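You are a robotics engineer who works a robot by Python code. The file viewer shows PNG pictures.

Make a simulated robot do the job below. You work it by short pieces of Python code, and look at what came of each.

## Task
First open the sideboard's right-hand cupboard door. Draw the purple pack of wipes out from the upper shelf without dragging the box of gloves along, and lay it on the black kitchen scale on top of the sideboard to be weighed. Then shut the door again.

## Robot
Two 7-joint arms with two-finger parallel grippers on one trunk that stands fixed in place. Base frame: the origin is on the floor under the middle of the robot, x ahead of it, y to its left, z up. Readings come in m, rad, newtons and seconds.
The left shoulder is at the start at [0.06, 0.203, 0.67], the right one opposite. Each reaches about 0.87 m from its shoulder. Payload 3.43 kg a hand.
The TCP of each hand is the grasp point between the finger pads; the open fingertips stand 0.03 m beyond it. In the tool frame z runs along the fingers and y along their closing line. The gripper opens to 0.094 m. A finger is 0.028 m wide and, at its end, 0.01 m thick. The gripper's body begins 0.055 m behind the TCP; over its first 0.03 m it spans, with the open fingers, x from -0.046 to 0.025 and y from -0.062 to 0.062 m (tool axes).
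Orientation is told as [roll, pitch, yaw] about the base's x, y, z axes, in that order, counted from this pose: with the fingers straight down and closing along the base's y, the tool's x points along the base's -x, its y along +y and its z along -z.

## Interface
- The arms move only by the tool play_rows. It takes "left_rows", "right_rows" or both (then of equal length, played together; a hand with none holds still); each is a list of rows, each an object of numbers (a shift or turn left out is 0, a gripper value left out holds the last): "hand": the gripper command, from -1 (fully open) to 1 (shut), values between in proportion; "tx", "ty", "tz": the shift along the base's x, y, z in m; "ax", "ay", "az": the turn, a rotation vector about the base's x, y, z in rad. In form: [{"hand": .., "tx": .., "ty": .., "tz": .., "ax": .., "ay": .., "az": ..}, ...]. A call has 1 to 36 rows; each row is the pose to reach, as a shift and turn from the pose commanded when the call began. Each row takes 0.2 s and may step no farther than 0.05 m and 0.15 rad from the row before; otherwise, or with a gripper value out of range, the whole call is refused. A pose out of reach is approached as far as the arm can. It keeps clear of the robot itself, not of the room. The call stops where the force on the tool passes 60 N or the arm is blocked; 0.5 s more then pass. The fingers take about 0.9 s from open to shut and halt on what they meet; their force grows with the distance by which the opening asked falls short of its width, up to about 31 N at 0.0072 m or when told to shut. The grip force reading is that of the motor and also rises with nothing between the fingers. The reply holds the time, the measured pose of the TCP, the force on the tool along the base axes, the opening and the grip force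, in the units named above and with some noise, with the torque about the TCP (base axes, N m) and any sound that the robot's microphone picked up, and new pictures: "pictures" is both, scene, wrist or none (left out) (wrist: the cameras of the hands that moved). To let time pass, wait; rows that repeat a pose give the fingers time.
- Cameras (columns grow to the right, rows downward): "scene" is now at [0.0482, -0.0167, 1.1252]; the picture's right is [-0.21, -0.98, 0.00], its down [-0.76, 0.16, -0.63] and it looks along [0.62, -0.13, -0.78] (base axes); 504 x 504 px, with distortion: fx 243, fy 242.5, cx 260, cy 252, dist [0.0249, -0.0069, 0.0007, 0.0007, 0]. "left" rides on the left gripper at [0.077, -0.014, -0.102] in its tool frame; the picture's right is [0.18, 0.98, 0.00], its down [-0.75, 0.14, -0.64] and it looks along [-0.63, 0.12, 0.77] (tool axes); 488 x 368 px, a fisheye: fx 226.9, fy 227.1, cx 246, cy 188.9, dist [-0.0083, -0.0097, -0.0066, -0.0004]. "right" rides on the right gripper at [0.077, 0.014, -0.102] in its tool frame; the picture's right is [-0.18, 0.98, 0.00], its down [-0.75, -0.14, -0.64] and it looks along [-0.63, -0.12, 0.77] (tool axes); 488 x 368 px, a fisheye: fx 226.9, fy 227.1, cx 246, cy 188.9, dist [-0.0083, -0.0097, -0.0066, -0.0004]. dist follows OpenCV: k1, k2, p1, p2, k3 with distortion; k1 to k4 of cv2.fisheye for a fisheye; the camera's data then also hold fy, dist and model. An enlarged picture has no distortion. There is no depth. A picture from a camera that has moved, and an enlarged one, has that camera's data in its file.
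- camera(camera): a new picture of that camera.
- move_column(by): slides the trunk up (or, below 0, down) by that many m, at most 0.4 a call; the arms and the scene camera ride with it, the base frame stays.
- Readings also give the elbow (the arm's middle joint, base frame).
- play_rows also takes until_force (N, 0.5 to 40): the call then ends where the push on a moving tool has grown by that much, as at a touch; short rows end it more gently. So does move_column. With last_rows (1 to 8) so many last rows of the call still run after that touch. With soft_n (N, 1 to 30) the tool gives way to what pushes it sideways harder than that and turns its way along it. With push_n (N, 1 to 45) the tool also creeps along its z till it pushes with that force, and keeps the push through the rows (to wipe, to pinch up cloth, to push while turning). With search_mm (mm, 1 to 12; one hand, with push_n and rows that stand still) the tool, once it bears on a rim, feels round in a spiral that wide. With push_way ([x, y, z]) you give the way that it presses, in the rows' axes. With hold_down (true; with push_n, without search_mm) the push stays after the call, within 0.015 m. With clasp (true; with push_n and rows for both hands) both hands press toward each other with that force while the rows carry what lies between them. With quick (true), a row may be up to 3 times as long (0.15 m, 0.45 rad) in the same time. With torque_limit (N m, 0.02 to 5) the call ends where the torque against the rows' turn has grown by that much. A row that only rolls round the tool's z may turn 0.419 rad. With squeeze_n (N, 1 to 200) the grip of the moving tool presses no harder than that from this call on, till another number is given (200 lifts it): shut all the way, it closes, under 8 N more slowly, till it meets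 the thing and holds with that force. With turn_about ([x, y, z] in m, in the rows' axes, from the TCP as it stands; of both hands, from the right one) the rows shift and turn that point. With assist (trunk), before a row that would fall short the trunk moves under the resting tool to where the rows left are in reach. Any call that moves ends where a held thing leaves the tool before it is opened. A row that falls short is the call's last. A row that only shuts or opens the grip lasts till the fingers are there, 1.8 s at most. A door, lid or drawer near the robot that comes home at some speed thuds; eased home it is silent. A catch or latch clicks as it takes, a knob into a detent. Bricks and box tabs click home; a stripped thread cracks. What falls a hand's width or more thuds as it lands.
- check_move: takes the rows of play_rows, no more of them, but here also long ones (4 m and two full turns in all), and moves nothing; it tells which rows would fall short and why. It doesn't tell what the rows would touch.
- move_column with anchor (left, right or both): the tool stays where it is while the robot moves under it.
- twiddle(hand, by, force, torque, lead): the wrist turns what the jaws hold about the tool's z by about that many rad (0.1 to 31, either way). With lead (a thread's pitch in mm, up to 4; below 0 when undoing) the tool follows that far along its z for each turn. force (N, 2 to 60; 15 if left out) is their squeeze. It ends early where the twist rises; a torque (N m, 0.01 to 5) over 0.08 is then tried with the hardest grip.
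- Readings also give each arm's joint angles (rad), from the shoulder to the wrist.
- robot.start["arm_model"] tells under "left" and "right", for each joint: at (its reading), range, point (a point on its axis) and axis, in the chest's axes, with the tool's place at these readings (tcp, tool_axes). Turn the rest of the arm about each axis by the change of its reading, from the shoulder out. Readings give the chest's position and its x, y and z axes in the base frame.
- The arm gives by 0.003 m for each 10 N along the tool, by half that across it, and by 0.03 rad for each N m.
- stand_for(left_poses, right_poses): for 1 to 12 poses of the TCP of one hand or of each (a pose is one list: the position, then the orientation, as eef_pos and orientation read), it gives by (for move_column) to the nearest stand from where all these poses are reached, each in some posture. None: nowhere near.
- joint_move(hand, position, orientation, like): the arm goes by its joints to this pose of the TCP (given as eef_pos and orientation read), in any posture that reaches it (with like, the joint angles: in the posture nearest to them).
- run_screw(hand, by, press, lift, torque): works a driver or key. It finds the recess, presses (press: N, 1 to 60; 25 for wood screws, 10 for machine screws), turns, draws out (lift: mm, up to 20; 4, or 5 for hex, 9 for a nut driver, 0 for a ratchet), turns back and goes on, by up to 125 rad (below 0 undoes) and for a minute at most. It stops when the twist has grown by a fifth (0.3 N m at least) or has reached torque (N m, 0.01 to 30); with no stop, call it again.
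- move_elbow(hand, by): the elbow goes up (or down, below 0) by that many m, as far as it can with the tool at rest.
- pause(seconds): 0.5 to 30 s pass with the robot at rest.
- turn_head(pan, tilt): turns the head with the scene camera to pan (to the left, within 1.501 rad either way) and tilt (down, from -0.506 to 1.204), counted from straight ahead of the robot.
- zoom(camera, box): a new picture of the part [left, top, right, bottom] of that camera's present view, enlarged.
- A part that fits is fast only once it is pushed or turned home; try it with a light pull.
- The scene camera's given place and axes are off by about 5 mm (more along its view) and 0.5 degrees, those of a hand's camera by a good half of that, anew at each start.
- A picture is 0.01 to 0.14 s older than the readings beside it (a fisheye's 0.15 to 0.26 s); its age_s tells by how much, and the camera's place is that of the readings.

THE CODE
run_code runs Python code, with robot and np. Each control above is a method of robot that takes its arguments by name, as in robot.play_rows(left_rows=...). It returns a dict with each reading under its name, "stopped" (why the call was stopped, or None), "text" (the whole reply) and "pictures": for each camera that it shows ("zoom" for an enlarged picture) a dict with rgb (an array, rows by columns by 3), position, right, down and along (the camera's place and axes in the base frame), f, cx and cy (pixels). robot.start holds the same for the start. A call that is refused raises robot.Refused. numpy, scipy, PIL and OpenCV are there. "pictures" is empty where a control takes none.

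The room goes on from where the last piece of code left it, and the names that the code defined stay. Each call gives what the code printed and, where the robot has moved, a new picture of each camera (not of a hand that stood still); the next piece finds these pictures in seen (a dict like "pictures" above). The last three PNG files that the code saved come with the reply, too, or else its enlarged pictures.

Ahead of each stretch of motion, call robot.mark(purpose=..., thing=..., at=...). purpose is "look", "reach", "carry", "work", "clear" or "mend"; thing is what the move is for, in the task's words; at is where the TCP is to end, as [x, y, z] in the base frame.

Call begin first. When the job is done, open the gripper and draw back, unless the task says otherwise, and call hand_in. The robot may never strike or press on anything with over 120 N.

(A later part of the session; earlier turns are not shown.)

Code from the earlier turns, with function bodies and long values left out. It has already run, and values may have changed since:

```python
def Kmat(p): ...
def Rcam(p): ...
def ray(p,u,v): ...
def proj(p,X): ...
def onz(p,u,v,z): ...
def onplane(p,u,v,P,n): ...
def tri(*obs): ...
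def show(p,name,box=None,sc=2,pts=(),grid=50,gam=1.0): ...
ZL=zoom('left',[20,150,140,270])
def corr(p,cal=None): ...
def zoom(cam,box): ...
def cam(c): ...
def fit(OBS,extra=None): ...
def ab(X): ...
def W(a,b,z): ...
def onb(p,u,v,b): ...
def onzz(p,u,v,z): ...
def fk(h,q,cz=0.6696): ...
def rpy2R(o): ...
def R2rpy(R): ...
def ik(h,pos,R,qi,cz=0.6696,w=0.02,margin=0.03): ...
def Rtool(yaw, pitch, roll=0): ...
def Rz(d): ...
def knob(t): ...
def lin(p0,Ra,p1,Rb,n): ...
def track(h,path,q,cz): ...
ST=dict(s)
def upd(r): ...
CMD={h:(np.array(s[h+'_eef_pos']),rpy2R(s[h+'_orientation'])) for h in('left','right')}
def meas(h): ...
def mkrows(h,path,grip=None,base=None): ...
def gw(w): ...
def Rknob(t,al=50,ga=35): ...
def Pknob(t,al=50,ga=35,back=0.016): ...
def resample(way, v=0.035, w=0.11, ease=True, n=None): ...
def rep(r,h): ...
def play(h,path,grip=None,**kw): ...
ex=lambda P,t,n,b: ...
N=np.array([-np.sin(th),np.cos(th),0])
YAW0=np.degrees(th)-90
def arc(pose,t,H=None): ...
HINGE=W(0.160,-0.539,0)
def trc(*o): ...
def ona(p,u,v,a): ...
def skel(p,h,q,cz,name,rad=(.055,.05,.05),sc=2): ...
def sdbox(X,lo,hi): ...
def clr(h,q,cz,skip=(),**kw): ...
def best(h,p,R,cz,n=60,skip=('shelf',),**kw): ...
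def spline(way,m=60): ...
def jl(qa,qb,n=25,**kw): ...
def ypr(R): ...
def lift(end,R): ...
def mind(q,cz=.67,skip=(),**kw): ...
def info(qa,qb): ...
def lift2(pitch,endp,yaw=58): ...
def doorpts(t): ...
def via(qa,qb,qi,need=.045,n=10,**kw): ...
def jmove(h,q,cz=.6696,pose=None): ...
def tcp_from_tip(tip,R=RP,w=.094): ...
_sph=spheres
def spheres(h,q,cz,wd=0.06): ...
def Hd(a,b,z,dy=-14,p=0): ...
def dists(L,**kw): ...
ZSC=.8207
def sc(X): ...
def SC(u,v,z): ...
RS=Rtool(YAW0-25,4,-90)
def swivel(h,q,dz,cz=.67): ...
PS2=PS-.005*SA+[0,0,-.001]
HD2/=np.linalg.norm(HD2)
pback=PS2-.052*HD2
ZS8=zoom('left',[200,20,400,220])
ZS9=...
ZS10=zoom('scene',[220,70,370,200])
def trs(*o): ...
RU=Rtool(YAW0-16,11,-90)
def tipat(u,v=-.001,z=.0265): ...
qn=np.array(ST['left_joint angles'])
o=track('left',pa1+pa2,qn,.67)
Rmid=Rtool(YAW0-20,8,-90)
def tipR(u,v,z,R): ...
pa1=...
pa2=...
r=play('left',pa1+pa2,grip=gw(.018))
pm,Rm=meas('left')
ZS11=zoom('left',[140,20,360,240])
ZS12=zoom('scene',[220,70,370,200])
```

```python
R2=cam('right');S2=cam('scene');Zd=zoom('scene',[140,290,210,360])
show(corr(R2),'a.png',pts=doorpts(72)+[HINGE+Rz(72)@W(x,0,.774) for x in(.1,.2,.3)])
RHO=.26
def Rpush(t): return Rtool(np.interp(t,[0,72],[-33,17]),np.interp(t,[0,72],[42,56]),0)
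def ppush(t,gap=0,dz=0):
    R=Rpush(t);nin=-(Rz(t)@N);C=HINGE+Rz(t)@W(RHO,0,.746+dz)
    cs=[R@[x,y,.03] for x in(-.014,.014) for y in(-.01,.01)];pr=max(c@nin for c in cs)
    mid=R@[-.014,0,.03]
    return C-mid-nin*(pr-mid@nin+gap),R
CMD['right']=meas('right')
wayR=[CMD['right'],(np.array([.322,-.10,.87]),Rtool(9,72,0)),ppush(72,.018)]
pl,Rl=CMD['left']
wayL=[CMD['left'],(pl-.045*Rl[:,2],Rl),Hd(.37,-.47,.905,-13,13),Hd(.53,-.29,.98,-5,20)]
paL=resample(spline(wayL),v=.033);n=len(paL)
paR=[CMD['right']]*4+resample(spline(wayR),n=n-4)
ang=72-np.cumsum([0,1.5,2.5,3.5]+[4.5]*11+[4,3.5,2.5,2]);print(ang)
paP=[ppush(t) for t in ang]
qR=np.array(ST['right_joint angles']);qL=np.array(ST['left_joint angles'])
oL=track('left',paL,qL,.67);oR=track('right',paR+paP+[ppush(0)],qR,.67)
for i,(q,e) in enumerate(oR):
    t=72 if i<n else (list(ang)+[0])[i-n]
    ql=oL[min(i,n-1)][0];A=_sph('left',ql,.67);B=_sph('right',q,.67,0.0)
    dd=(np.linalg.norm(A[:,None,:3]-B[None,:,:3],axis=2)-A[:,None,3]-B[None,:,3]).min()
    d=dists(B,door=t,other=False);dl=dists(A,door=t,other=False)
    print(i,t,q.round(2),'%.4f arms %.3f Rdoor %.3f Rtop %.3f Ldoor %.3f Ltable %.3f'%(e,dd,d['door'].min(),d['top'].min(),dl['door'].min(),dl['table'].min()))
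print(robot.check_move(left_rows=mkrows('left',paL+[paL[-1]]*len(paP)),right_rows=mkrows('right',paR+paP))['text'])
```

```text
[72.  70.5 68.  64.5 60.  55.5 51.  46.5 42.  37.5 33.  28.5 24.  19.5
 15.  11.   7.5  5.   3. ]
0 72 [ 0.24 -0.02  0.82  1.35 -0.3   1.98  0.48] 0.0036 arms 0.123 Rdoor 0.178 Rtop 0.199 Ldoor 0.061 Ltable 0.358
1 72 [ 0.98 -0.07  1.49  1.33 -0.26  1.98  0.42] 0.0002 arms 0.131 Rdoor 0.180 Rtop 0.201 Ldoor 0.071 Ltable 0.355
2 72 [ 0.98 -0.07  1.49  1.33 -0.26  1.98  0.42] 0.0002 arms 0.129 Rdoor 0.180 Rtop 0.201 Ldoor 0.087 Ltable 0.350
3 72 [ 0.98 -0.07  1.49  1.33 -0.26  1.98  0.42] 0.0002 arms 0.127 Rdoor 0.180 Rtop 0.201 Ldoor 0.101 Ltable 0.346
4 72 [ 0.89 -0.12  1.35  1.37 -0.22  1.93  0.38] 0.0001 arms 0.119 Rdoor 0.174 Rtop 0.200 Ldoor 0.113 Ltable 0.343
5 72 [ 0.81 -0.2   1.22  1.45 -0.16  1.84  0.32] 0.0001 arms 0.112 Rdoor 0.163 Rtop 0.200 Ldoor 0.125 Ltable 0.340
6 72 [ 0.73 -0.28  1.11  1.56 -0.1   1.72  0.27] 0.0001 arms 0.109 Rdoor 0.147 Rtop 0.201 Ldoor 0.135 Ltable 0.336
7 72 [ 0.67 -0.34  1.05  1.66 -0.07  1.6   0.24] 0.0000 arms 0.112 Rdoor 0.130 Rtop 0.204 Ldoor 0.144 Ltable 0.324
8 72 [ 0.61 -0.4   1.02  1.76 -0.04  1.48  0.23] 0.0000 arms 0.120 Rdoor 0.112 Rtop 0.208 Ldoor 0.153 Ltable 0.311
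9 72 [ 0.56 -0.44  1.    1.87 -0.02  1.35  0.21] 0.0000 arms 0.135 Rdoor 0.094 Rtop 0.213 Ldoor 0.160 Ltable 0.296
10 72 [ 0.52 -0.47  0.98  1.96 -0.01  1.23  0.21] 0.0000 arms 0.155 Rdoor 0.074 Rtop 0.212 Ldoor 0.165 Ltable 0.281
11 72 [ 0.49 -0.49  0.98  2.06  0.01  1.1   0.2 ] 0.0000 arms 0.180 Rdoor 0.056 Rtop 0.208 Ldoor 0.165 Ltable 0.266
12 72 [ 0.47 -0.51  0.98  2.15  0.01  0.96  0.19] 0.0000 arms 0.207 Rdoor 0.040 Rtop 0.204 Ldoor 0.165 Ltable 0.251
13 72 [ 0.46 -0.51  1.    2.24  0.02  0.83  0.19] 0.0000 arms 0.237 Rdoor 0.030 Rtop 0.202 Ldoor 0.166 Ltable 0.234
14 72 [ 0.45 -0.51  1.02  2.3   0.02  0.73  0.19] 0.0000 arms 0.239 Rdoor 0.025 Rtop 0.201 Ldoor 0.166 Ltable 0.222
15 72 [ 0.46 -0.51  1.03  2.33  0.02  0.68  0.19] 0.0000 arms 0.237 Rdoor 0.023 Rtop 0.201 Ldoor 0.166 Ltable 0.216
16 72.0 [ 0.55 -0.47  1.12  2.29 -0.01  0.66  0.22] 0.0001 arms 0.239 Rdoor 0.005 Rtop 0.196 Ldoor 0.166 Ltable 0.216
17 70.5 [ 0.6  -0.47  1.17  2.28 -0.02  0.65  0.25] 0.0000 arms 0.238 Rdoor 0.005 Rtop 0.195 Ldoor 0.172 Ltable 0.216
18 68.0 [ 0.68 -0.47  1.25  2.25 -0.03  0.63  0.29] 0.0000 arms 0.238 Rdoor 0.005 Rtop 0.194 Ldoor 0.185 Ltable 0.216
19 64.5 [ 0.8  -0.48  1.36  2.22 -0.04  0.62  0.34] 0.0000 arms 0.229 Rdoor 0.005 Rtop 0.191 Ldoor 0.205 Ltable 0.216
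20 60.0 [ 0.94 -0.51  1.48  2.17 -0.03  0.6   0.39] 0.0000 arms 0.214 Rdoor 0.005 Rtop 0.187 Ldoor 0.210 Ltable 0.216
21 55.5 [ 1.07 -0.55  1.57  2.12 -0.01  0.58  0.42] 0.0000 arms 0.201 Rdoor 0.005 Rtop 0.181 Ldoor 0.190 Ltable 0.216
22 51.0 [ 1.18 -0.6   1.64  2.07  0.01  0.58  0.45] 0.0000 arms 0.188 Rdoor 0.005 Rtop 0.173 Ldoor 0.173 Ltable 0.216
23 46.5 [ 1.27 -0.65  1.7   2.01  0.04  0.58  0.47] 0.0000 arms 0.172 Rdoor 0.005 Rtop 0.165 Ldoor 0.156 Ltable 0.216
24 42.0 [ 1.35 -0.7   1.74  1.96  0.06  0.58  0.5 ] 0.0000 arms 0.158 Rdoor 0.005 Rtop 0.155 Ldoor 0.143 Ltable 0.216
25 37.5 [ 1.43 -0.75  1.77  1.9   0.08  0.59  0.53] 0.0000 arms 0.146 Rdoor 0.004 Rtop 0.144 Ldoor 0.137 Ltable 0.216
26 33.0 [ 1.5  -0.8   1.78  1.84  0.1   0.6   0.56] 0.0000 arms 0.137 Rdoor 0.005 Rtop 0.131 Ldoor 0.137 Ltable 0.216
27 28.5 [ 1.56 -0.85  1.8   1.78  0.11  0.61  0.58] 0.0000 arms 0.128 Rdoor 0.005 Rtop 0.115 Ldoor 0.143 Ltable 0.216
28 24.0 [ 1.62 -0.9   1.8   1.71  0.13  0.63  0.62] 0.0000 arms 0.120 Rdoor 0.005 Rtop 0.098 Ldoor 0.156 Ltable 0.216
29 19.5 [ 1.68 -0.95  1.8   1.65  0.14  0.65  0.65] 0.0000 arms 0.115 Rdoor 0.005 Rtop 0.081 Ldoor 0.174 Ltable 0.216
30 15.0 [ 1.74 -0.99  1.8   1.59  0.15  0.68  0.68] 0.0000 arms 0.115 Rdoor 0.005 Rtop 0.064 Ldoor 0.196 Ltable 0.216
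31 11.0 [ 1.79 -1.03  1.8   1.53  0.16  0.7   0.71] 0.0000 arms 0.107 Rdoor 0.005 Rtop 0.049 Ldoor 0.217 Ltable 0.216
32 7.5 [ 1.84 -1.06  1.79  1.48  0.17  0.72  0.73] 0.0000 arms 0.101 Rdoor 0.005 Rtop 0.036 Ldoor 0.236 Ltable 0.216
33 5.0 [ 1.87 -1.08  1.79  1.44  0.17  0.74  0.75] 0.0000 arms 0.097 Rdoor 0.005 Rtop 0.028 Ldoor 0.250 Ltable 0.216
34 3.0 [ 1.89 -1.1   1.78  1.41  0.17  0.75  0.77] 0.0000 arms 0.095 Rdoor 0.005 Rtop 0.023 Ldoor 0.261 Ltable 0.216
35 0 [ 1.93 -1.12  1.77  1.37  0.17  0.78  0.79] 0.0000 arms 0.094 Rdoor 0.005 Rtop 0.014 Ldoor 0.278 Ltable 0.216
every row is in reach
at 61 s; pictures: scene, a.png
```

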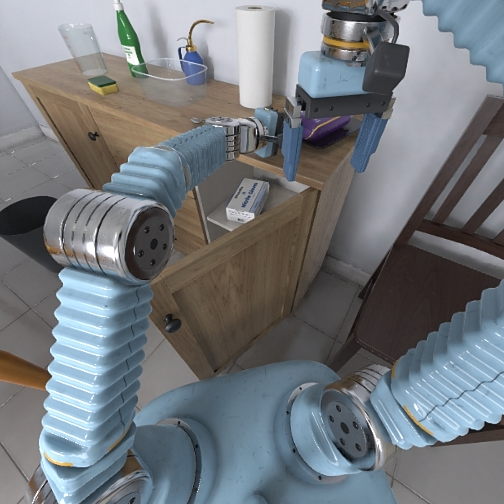

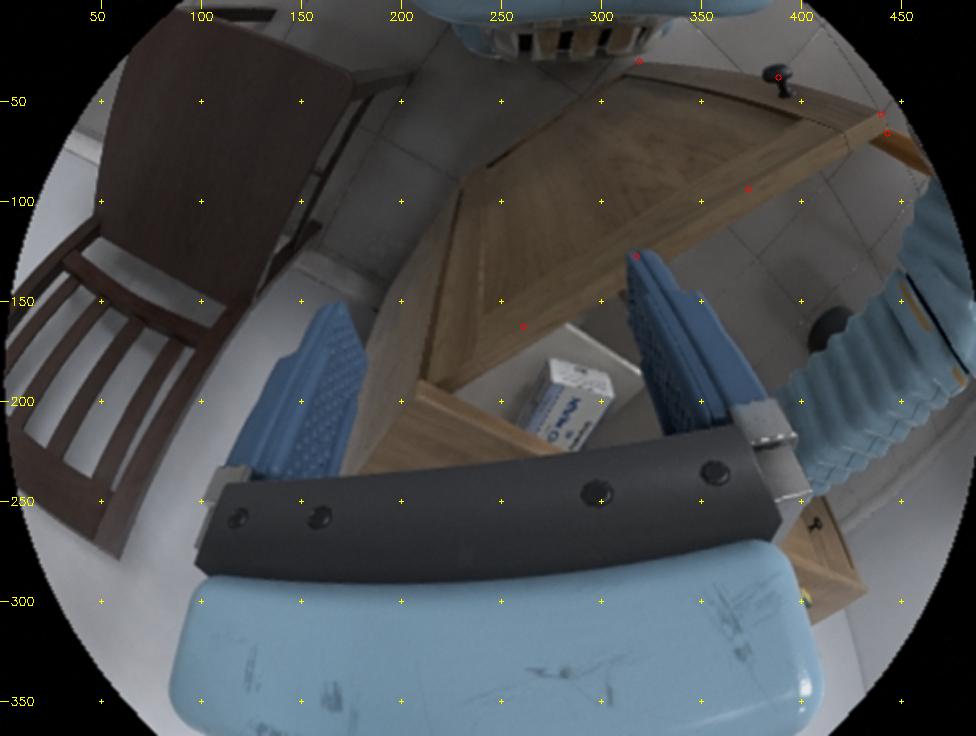

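```python
robot.mark(purpose='clear',thing='purple pack of wipes',at=paL[-1][0].tolist())
gl=[gw(.018)]*4+[-1]*(n-4);gr=[-1]*5+[1]*(n-5)
r=upd(robot.play_rows(left_rows=mkrows('left',paL,gl),right_rows=mkrows('right',paR,gr)))
rep(r,['left','right'])
if not r['stopped']: CMD['left']=paL[-1];CMD['right']=paR[-1]
print(meas('right')[0]-paR[-1][0])
ZF=zoom('scene',[255,75,375,195]);show(ZF,'a.png')
```

```text
stopped: None | t 65.9
left pos [0.5794, 0.1736, 0.9809] ab [ 0.5317 -0.2884  0.9809] ori [-1.22, -0.005, 0.7] F [0.5, -0.5, -0.6] M [-0.01, 0.0, 0.0] w 0.0936 gf 0.1 
  q [-0.695, 0.175, -0.771, 1.353, 0.888, 1.025, 0.3] elbow [0.1428, 0.2846, 0.9951] chest [-0.0003, -0.0002, 0.6703]
right pos [0.3332, -0.0514, 0.7645] ab [ 0.1985 -0.2725  0.7645] ori [0.0, -0.589, 0.296] F [-0.2, 1.0, 0.3] M [-0.03, 0.0, 0.02] w 0.0001 gf 21.5 
  q [-0.279, -0.232, 0.531, 2.318, -0.55, 0.799, 0.763] elbow [0.0075, -0.314, 0.9936] chest [-0.0003, -0.0002, 0.6703]
left joints allow a turn about the tool's z of [3.316, -2.793]
right joints allow a turn about the tool's z of [3.491, -3.84]
[0.0016 0.0012 0.0015]
at 66 s; pictures: scene, right, left, a.png
```

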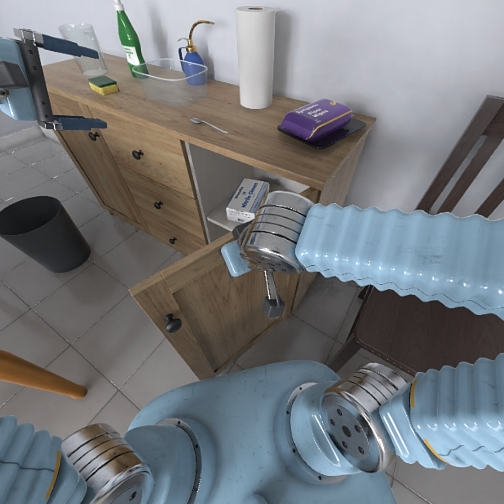

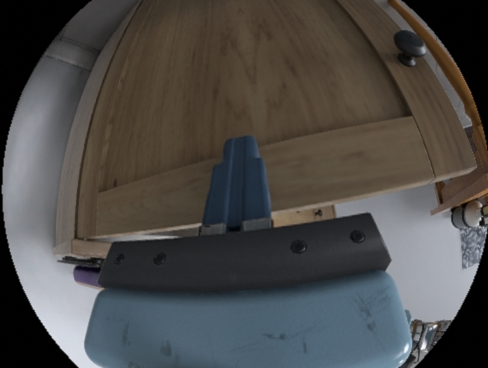

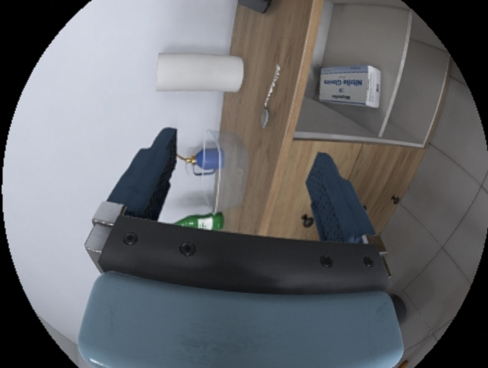

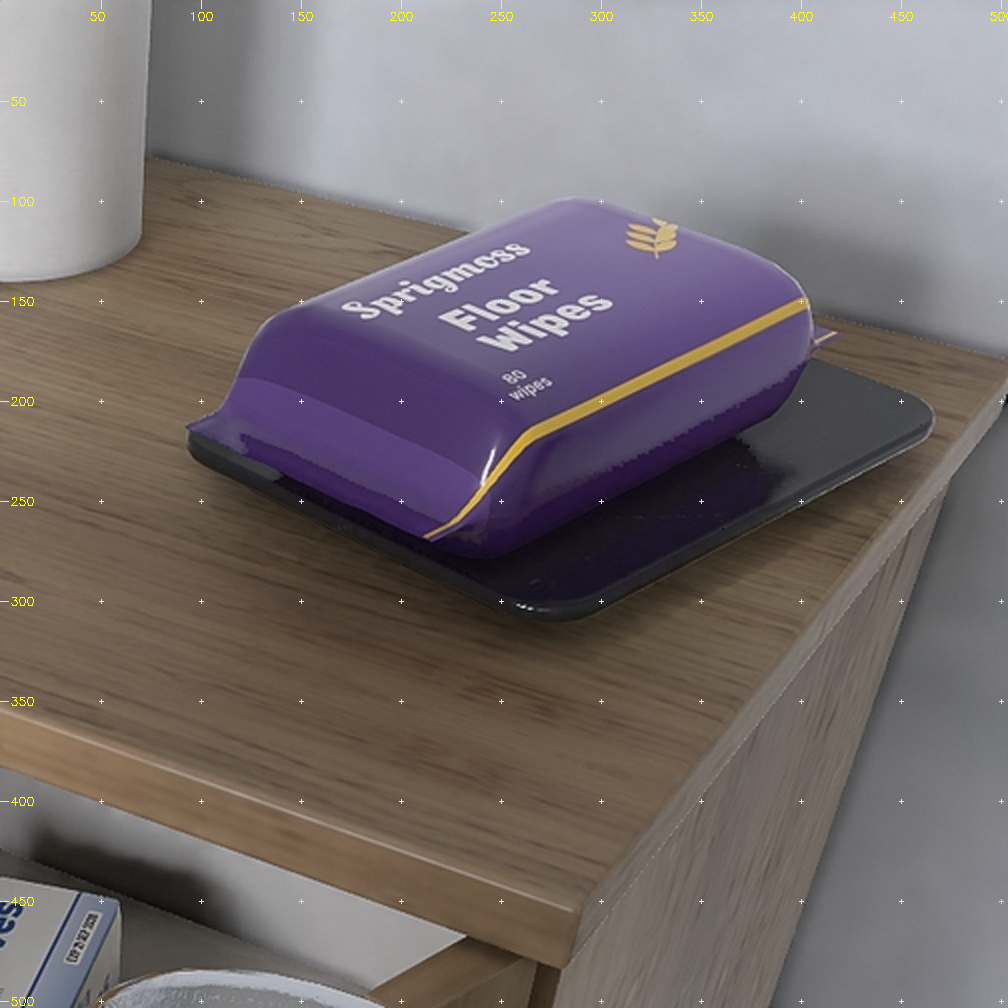

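```python
print('seam corners',[sc(onz(corr(ZF),u,v,ZSC+.022)).round(3) for u,v in((93,213),(215,270),(418,167))])
steps=[0,1,1.7,2.4,3]+[3.5]*12+[3.3,3,2.7,2.4,2.1,1.8,1.5,1.3,1.1]
ang=72-np.cumsum(steps);print(len(ang),ang[-1])
paP=[ppush(72,.012),ppush(72,.005)]+[ppush(t) for t in ang]
robot.mark(purpose='work',thing='right-hand cupboard door (push shut)',at=ppush(0)[0].tolist())
r=play('right',paP,grip=1)
if not r['stopped']:
    pa=[ppush(t) for t in(2.0,1.4,.9,.5,.2,0)]+[ppush(0,g) for g in(-.001,-.002,-.003,-.004,-.005,-.006)]
    r=play('right',pa,grip=1,until_force=7)
    print(r['text'][-400:])
pm,Rm=meas('right');print('tip b',min(ab(pm+Rm@[x,y,.03])[1] for x in(-.014,.014) for y in(-.01,.01)))
ZF2=zoom('scene',[150,110,340,300]);show(ZF2,'a.png')
```

```text
seam corners [array([-0.03 ,  0.045,  0.022]), array([-0.029, -0.055,  0.022]), array([ 0.186, -0.049,  0.022])]
26 2.700000000000003
stopped: None | t 71.9
right pos [0.6408, -0.0573, 0.7575] ab [ 0.4113 -0.4947  0.7575] ori [-0.004, -0.829, -0.54] F [0.5, 0.0, -0.6] M [0.01, -0.01, 0.01] w 0.0001 gf 21.6 
  q [-0.353, 0.674, 0.347, 1.405, -1.36, 1.278, 1.599] elbow [0.2821, -0.1957, 0.934] chest [0.0027, 0.0004, 0.6688]
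right joints allow a turn about the tool's z of [1.396, -4.538]
heard click
  err [-0.0002 -0.001   0.0015] [-0.003  0.001  0.   ]
stopped: stopped in row 12 (right hand): the force on the tool changed by as much as was asked; the commanded pose now lies on the row's line, as far along as the tool got | t 75.1
right pos [0.6529, -0.0636, 0.7583] ab [ 0.4153 -0.5078  0.7583] ori [-0.005, -0.834, -0.573] F [-2.4, 1.0, 1.8] M [-0.04, 0.01, -0.02] w 0.0001 gf 21.7 
  q [-0.351, 0.702, 0.328, 1.346, -1.36, 1.292, 1.587] elbow [0.2873, -0.1948, 0.9288] chest [0.0026, 0.0005, 0.6688]
right joints allow a turn about the tool's z of [1.396, -4.538]
stopped in row 12 (right hand) the force on the tool changed by as much as was asked; the commanded pose now lies on the row's line, as far along as the tool got
  err [-0.0017  0.0043  0.0026] [-0.001  0.005 -0.001]
out the tool's z of: [1.396, -4.538]
trunk travel left (down, up): [-0.226, 0.024]
chest position: [0.0026, 0.0005, 0.6688]
chest axes: [[1.0, -0.0001, -0.0023], [0.0, 1.0, -0.0009], [0.0023, 0.0009, 1.0]]
head pan, tilt: [-0.213, 0.888]
stopped in row 12 (right hand): the force on the tool changed by as much as was asked; the commanded pose now lies on the row's line, as far along as the tool got
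tip b -0.5407632501572529
at 75 s; pictures: scene, right, a.png
```

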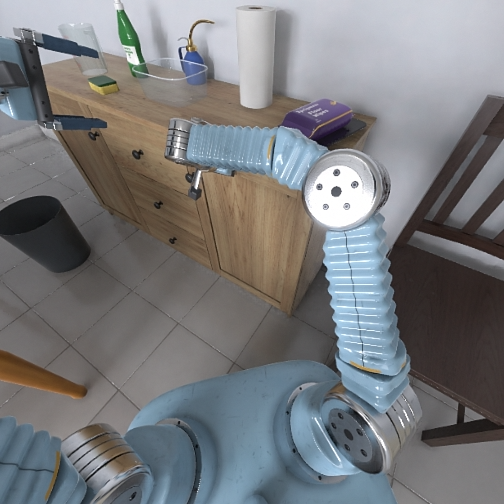

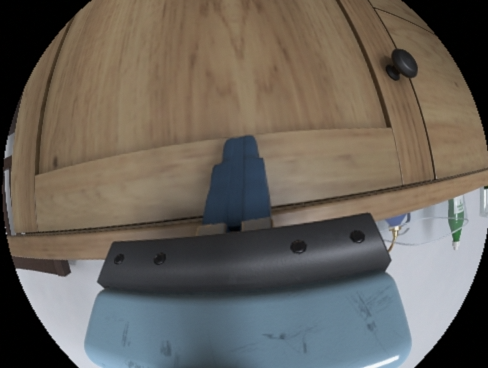

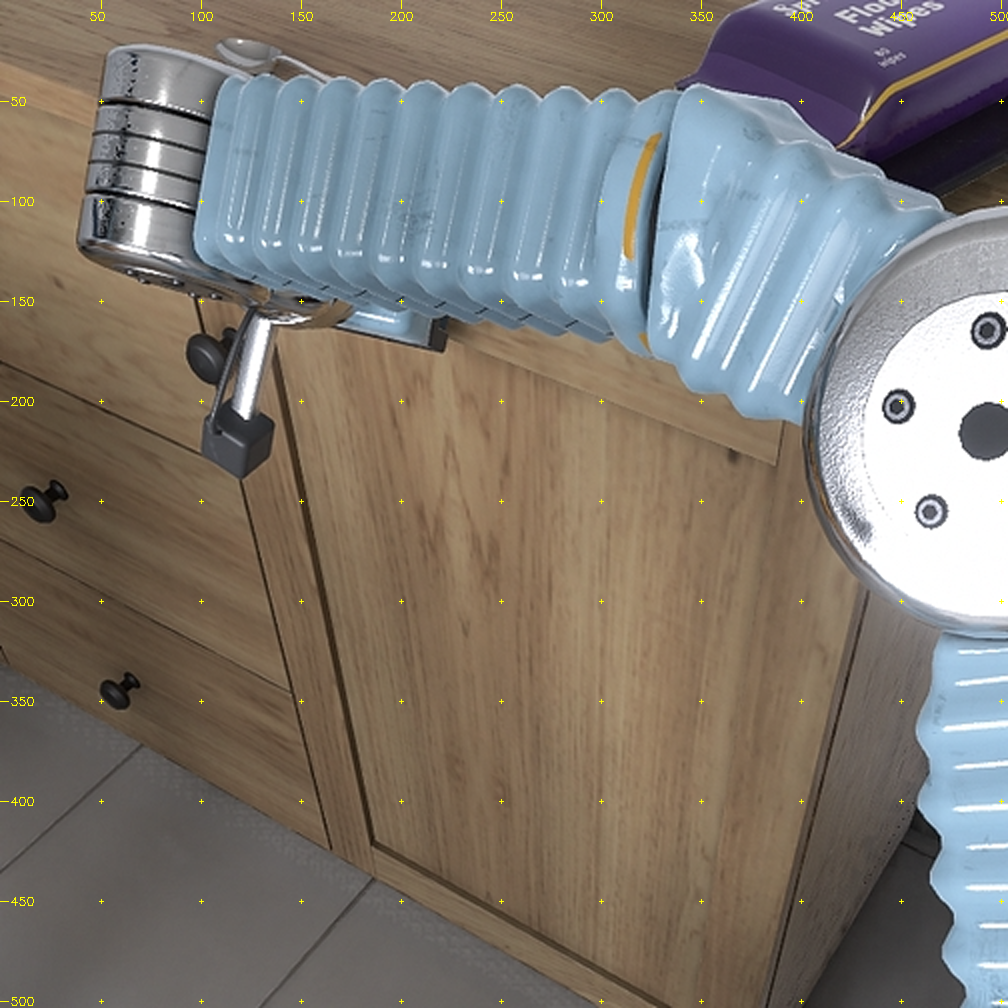

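```python
p0,R0_=CMD['right']
way=[CMD['right'],(p0+.04*N+[-.01,0,.015],R0_),(np.array([.46,-.09,.85]),Rtool(-20,58,0))]
pa=resample(spline(way),v=.035)
robot.mark(purpose='clear',thing='right-hand cupboard door',at=pa[-1][0].tolist())
r=play('right',pa,grip=[1,1]+[-1]*(len(pa)-2))
ZF3=zoom('scene',[150,60,400,330]);show(ZF3,'a.png')
ZF4=zoom('left',[140,0,440,260]);show(corr(ZF4),'b.png',pts=doorpts(0))
```

```text
stopped: None | t 77.3
right pos [0.4582, -0.0912, 0.8491] ab [ 0.2585 -0.3892  0.8491] ori [0.004, -0.563, -0.348] F [0.3, -0.9, 0.1] M [-0.04, 0.0, -0.04] w 0.0937 gf 0.0 
  q [-0.29, 0.138, 0.489, 1.737, -0.841, 1.335, 1.253] elbow [0.132, -0.2819, 0.9992] chest [0.0023, 0.0002, 0.6688]
right joints allow a turn about the tool's z of [1.745, -4.363]
  err [-0.0018 -0.0012 -0.0009] [ 0.002 -0.005  0.003]
at 77 s; pictures: scene, right, a.png, b.png
```

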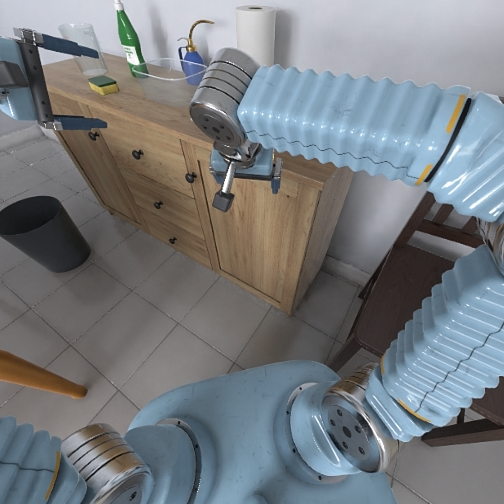

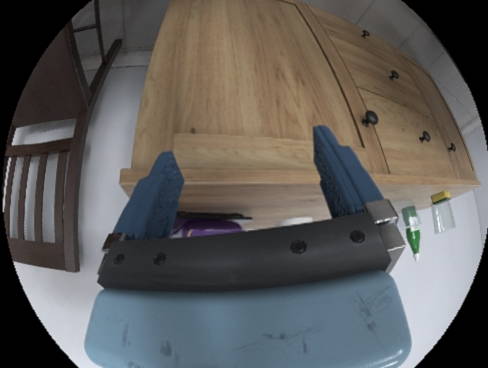

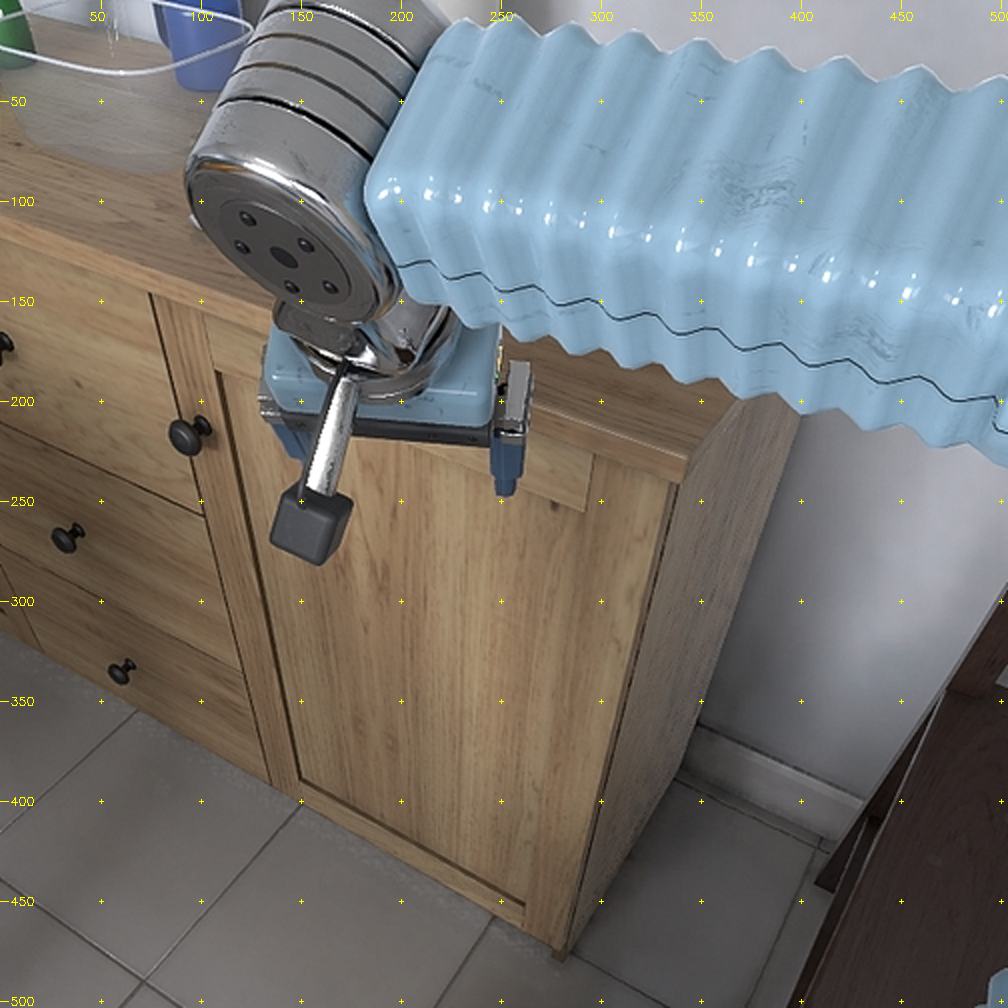

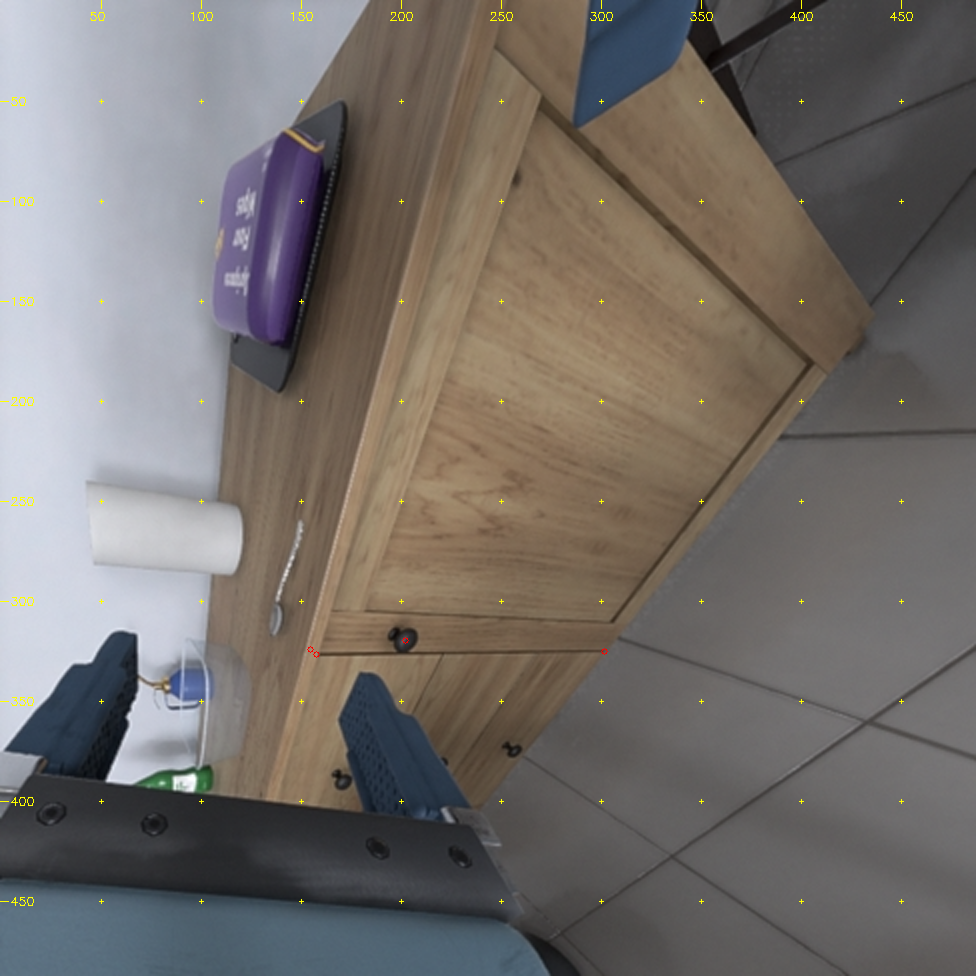

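Request:
hand_in()

```text
Handed in.
```

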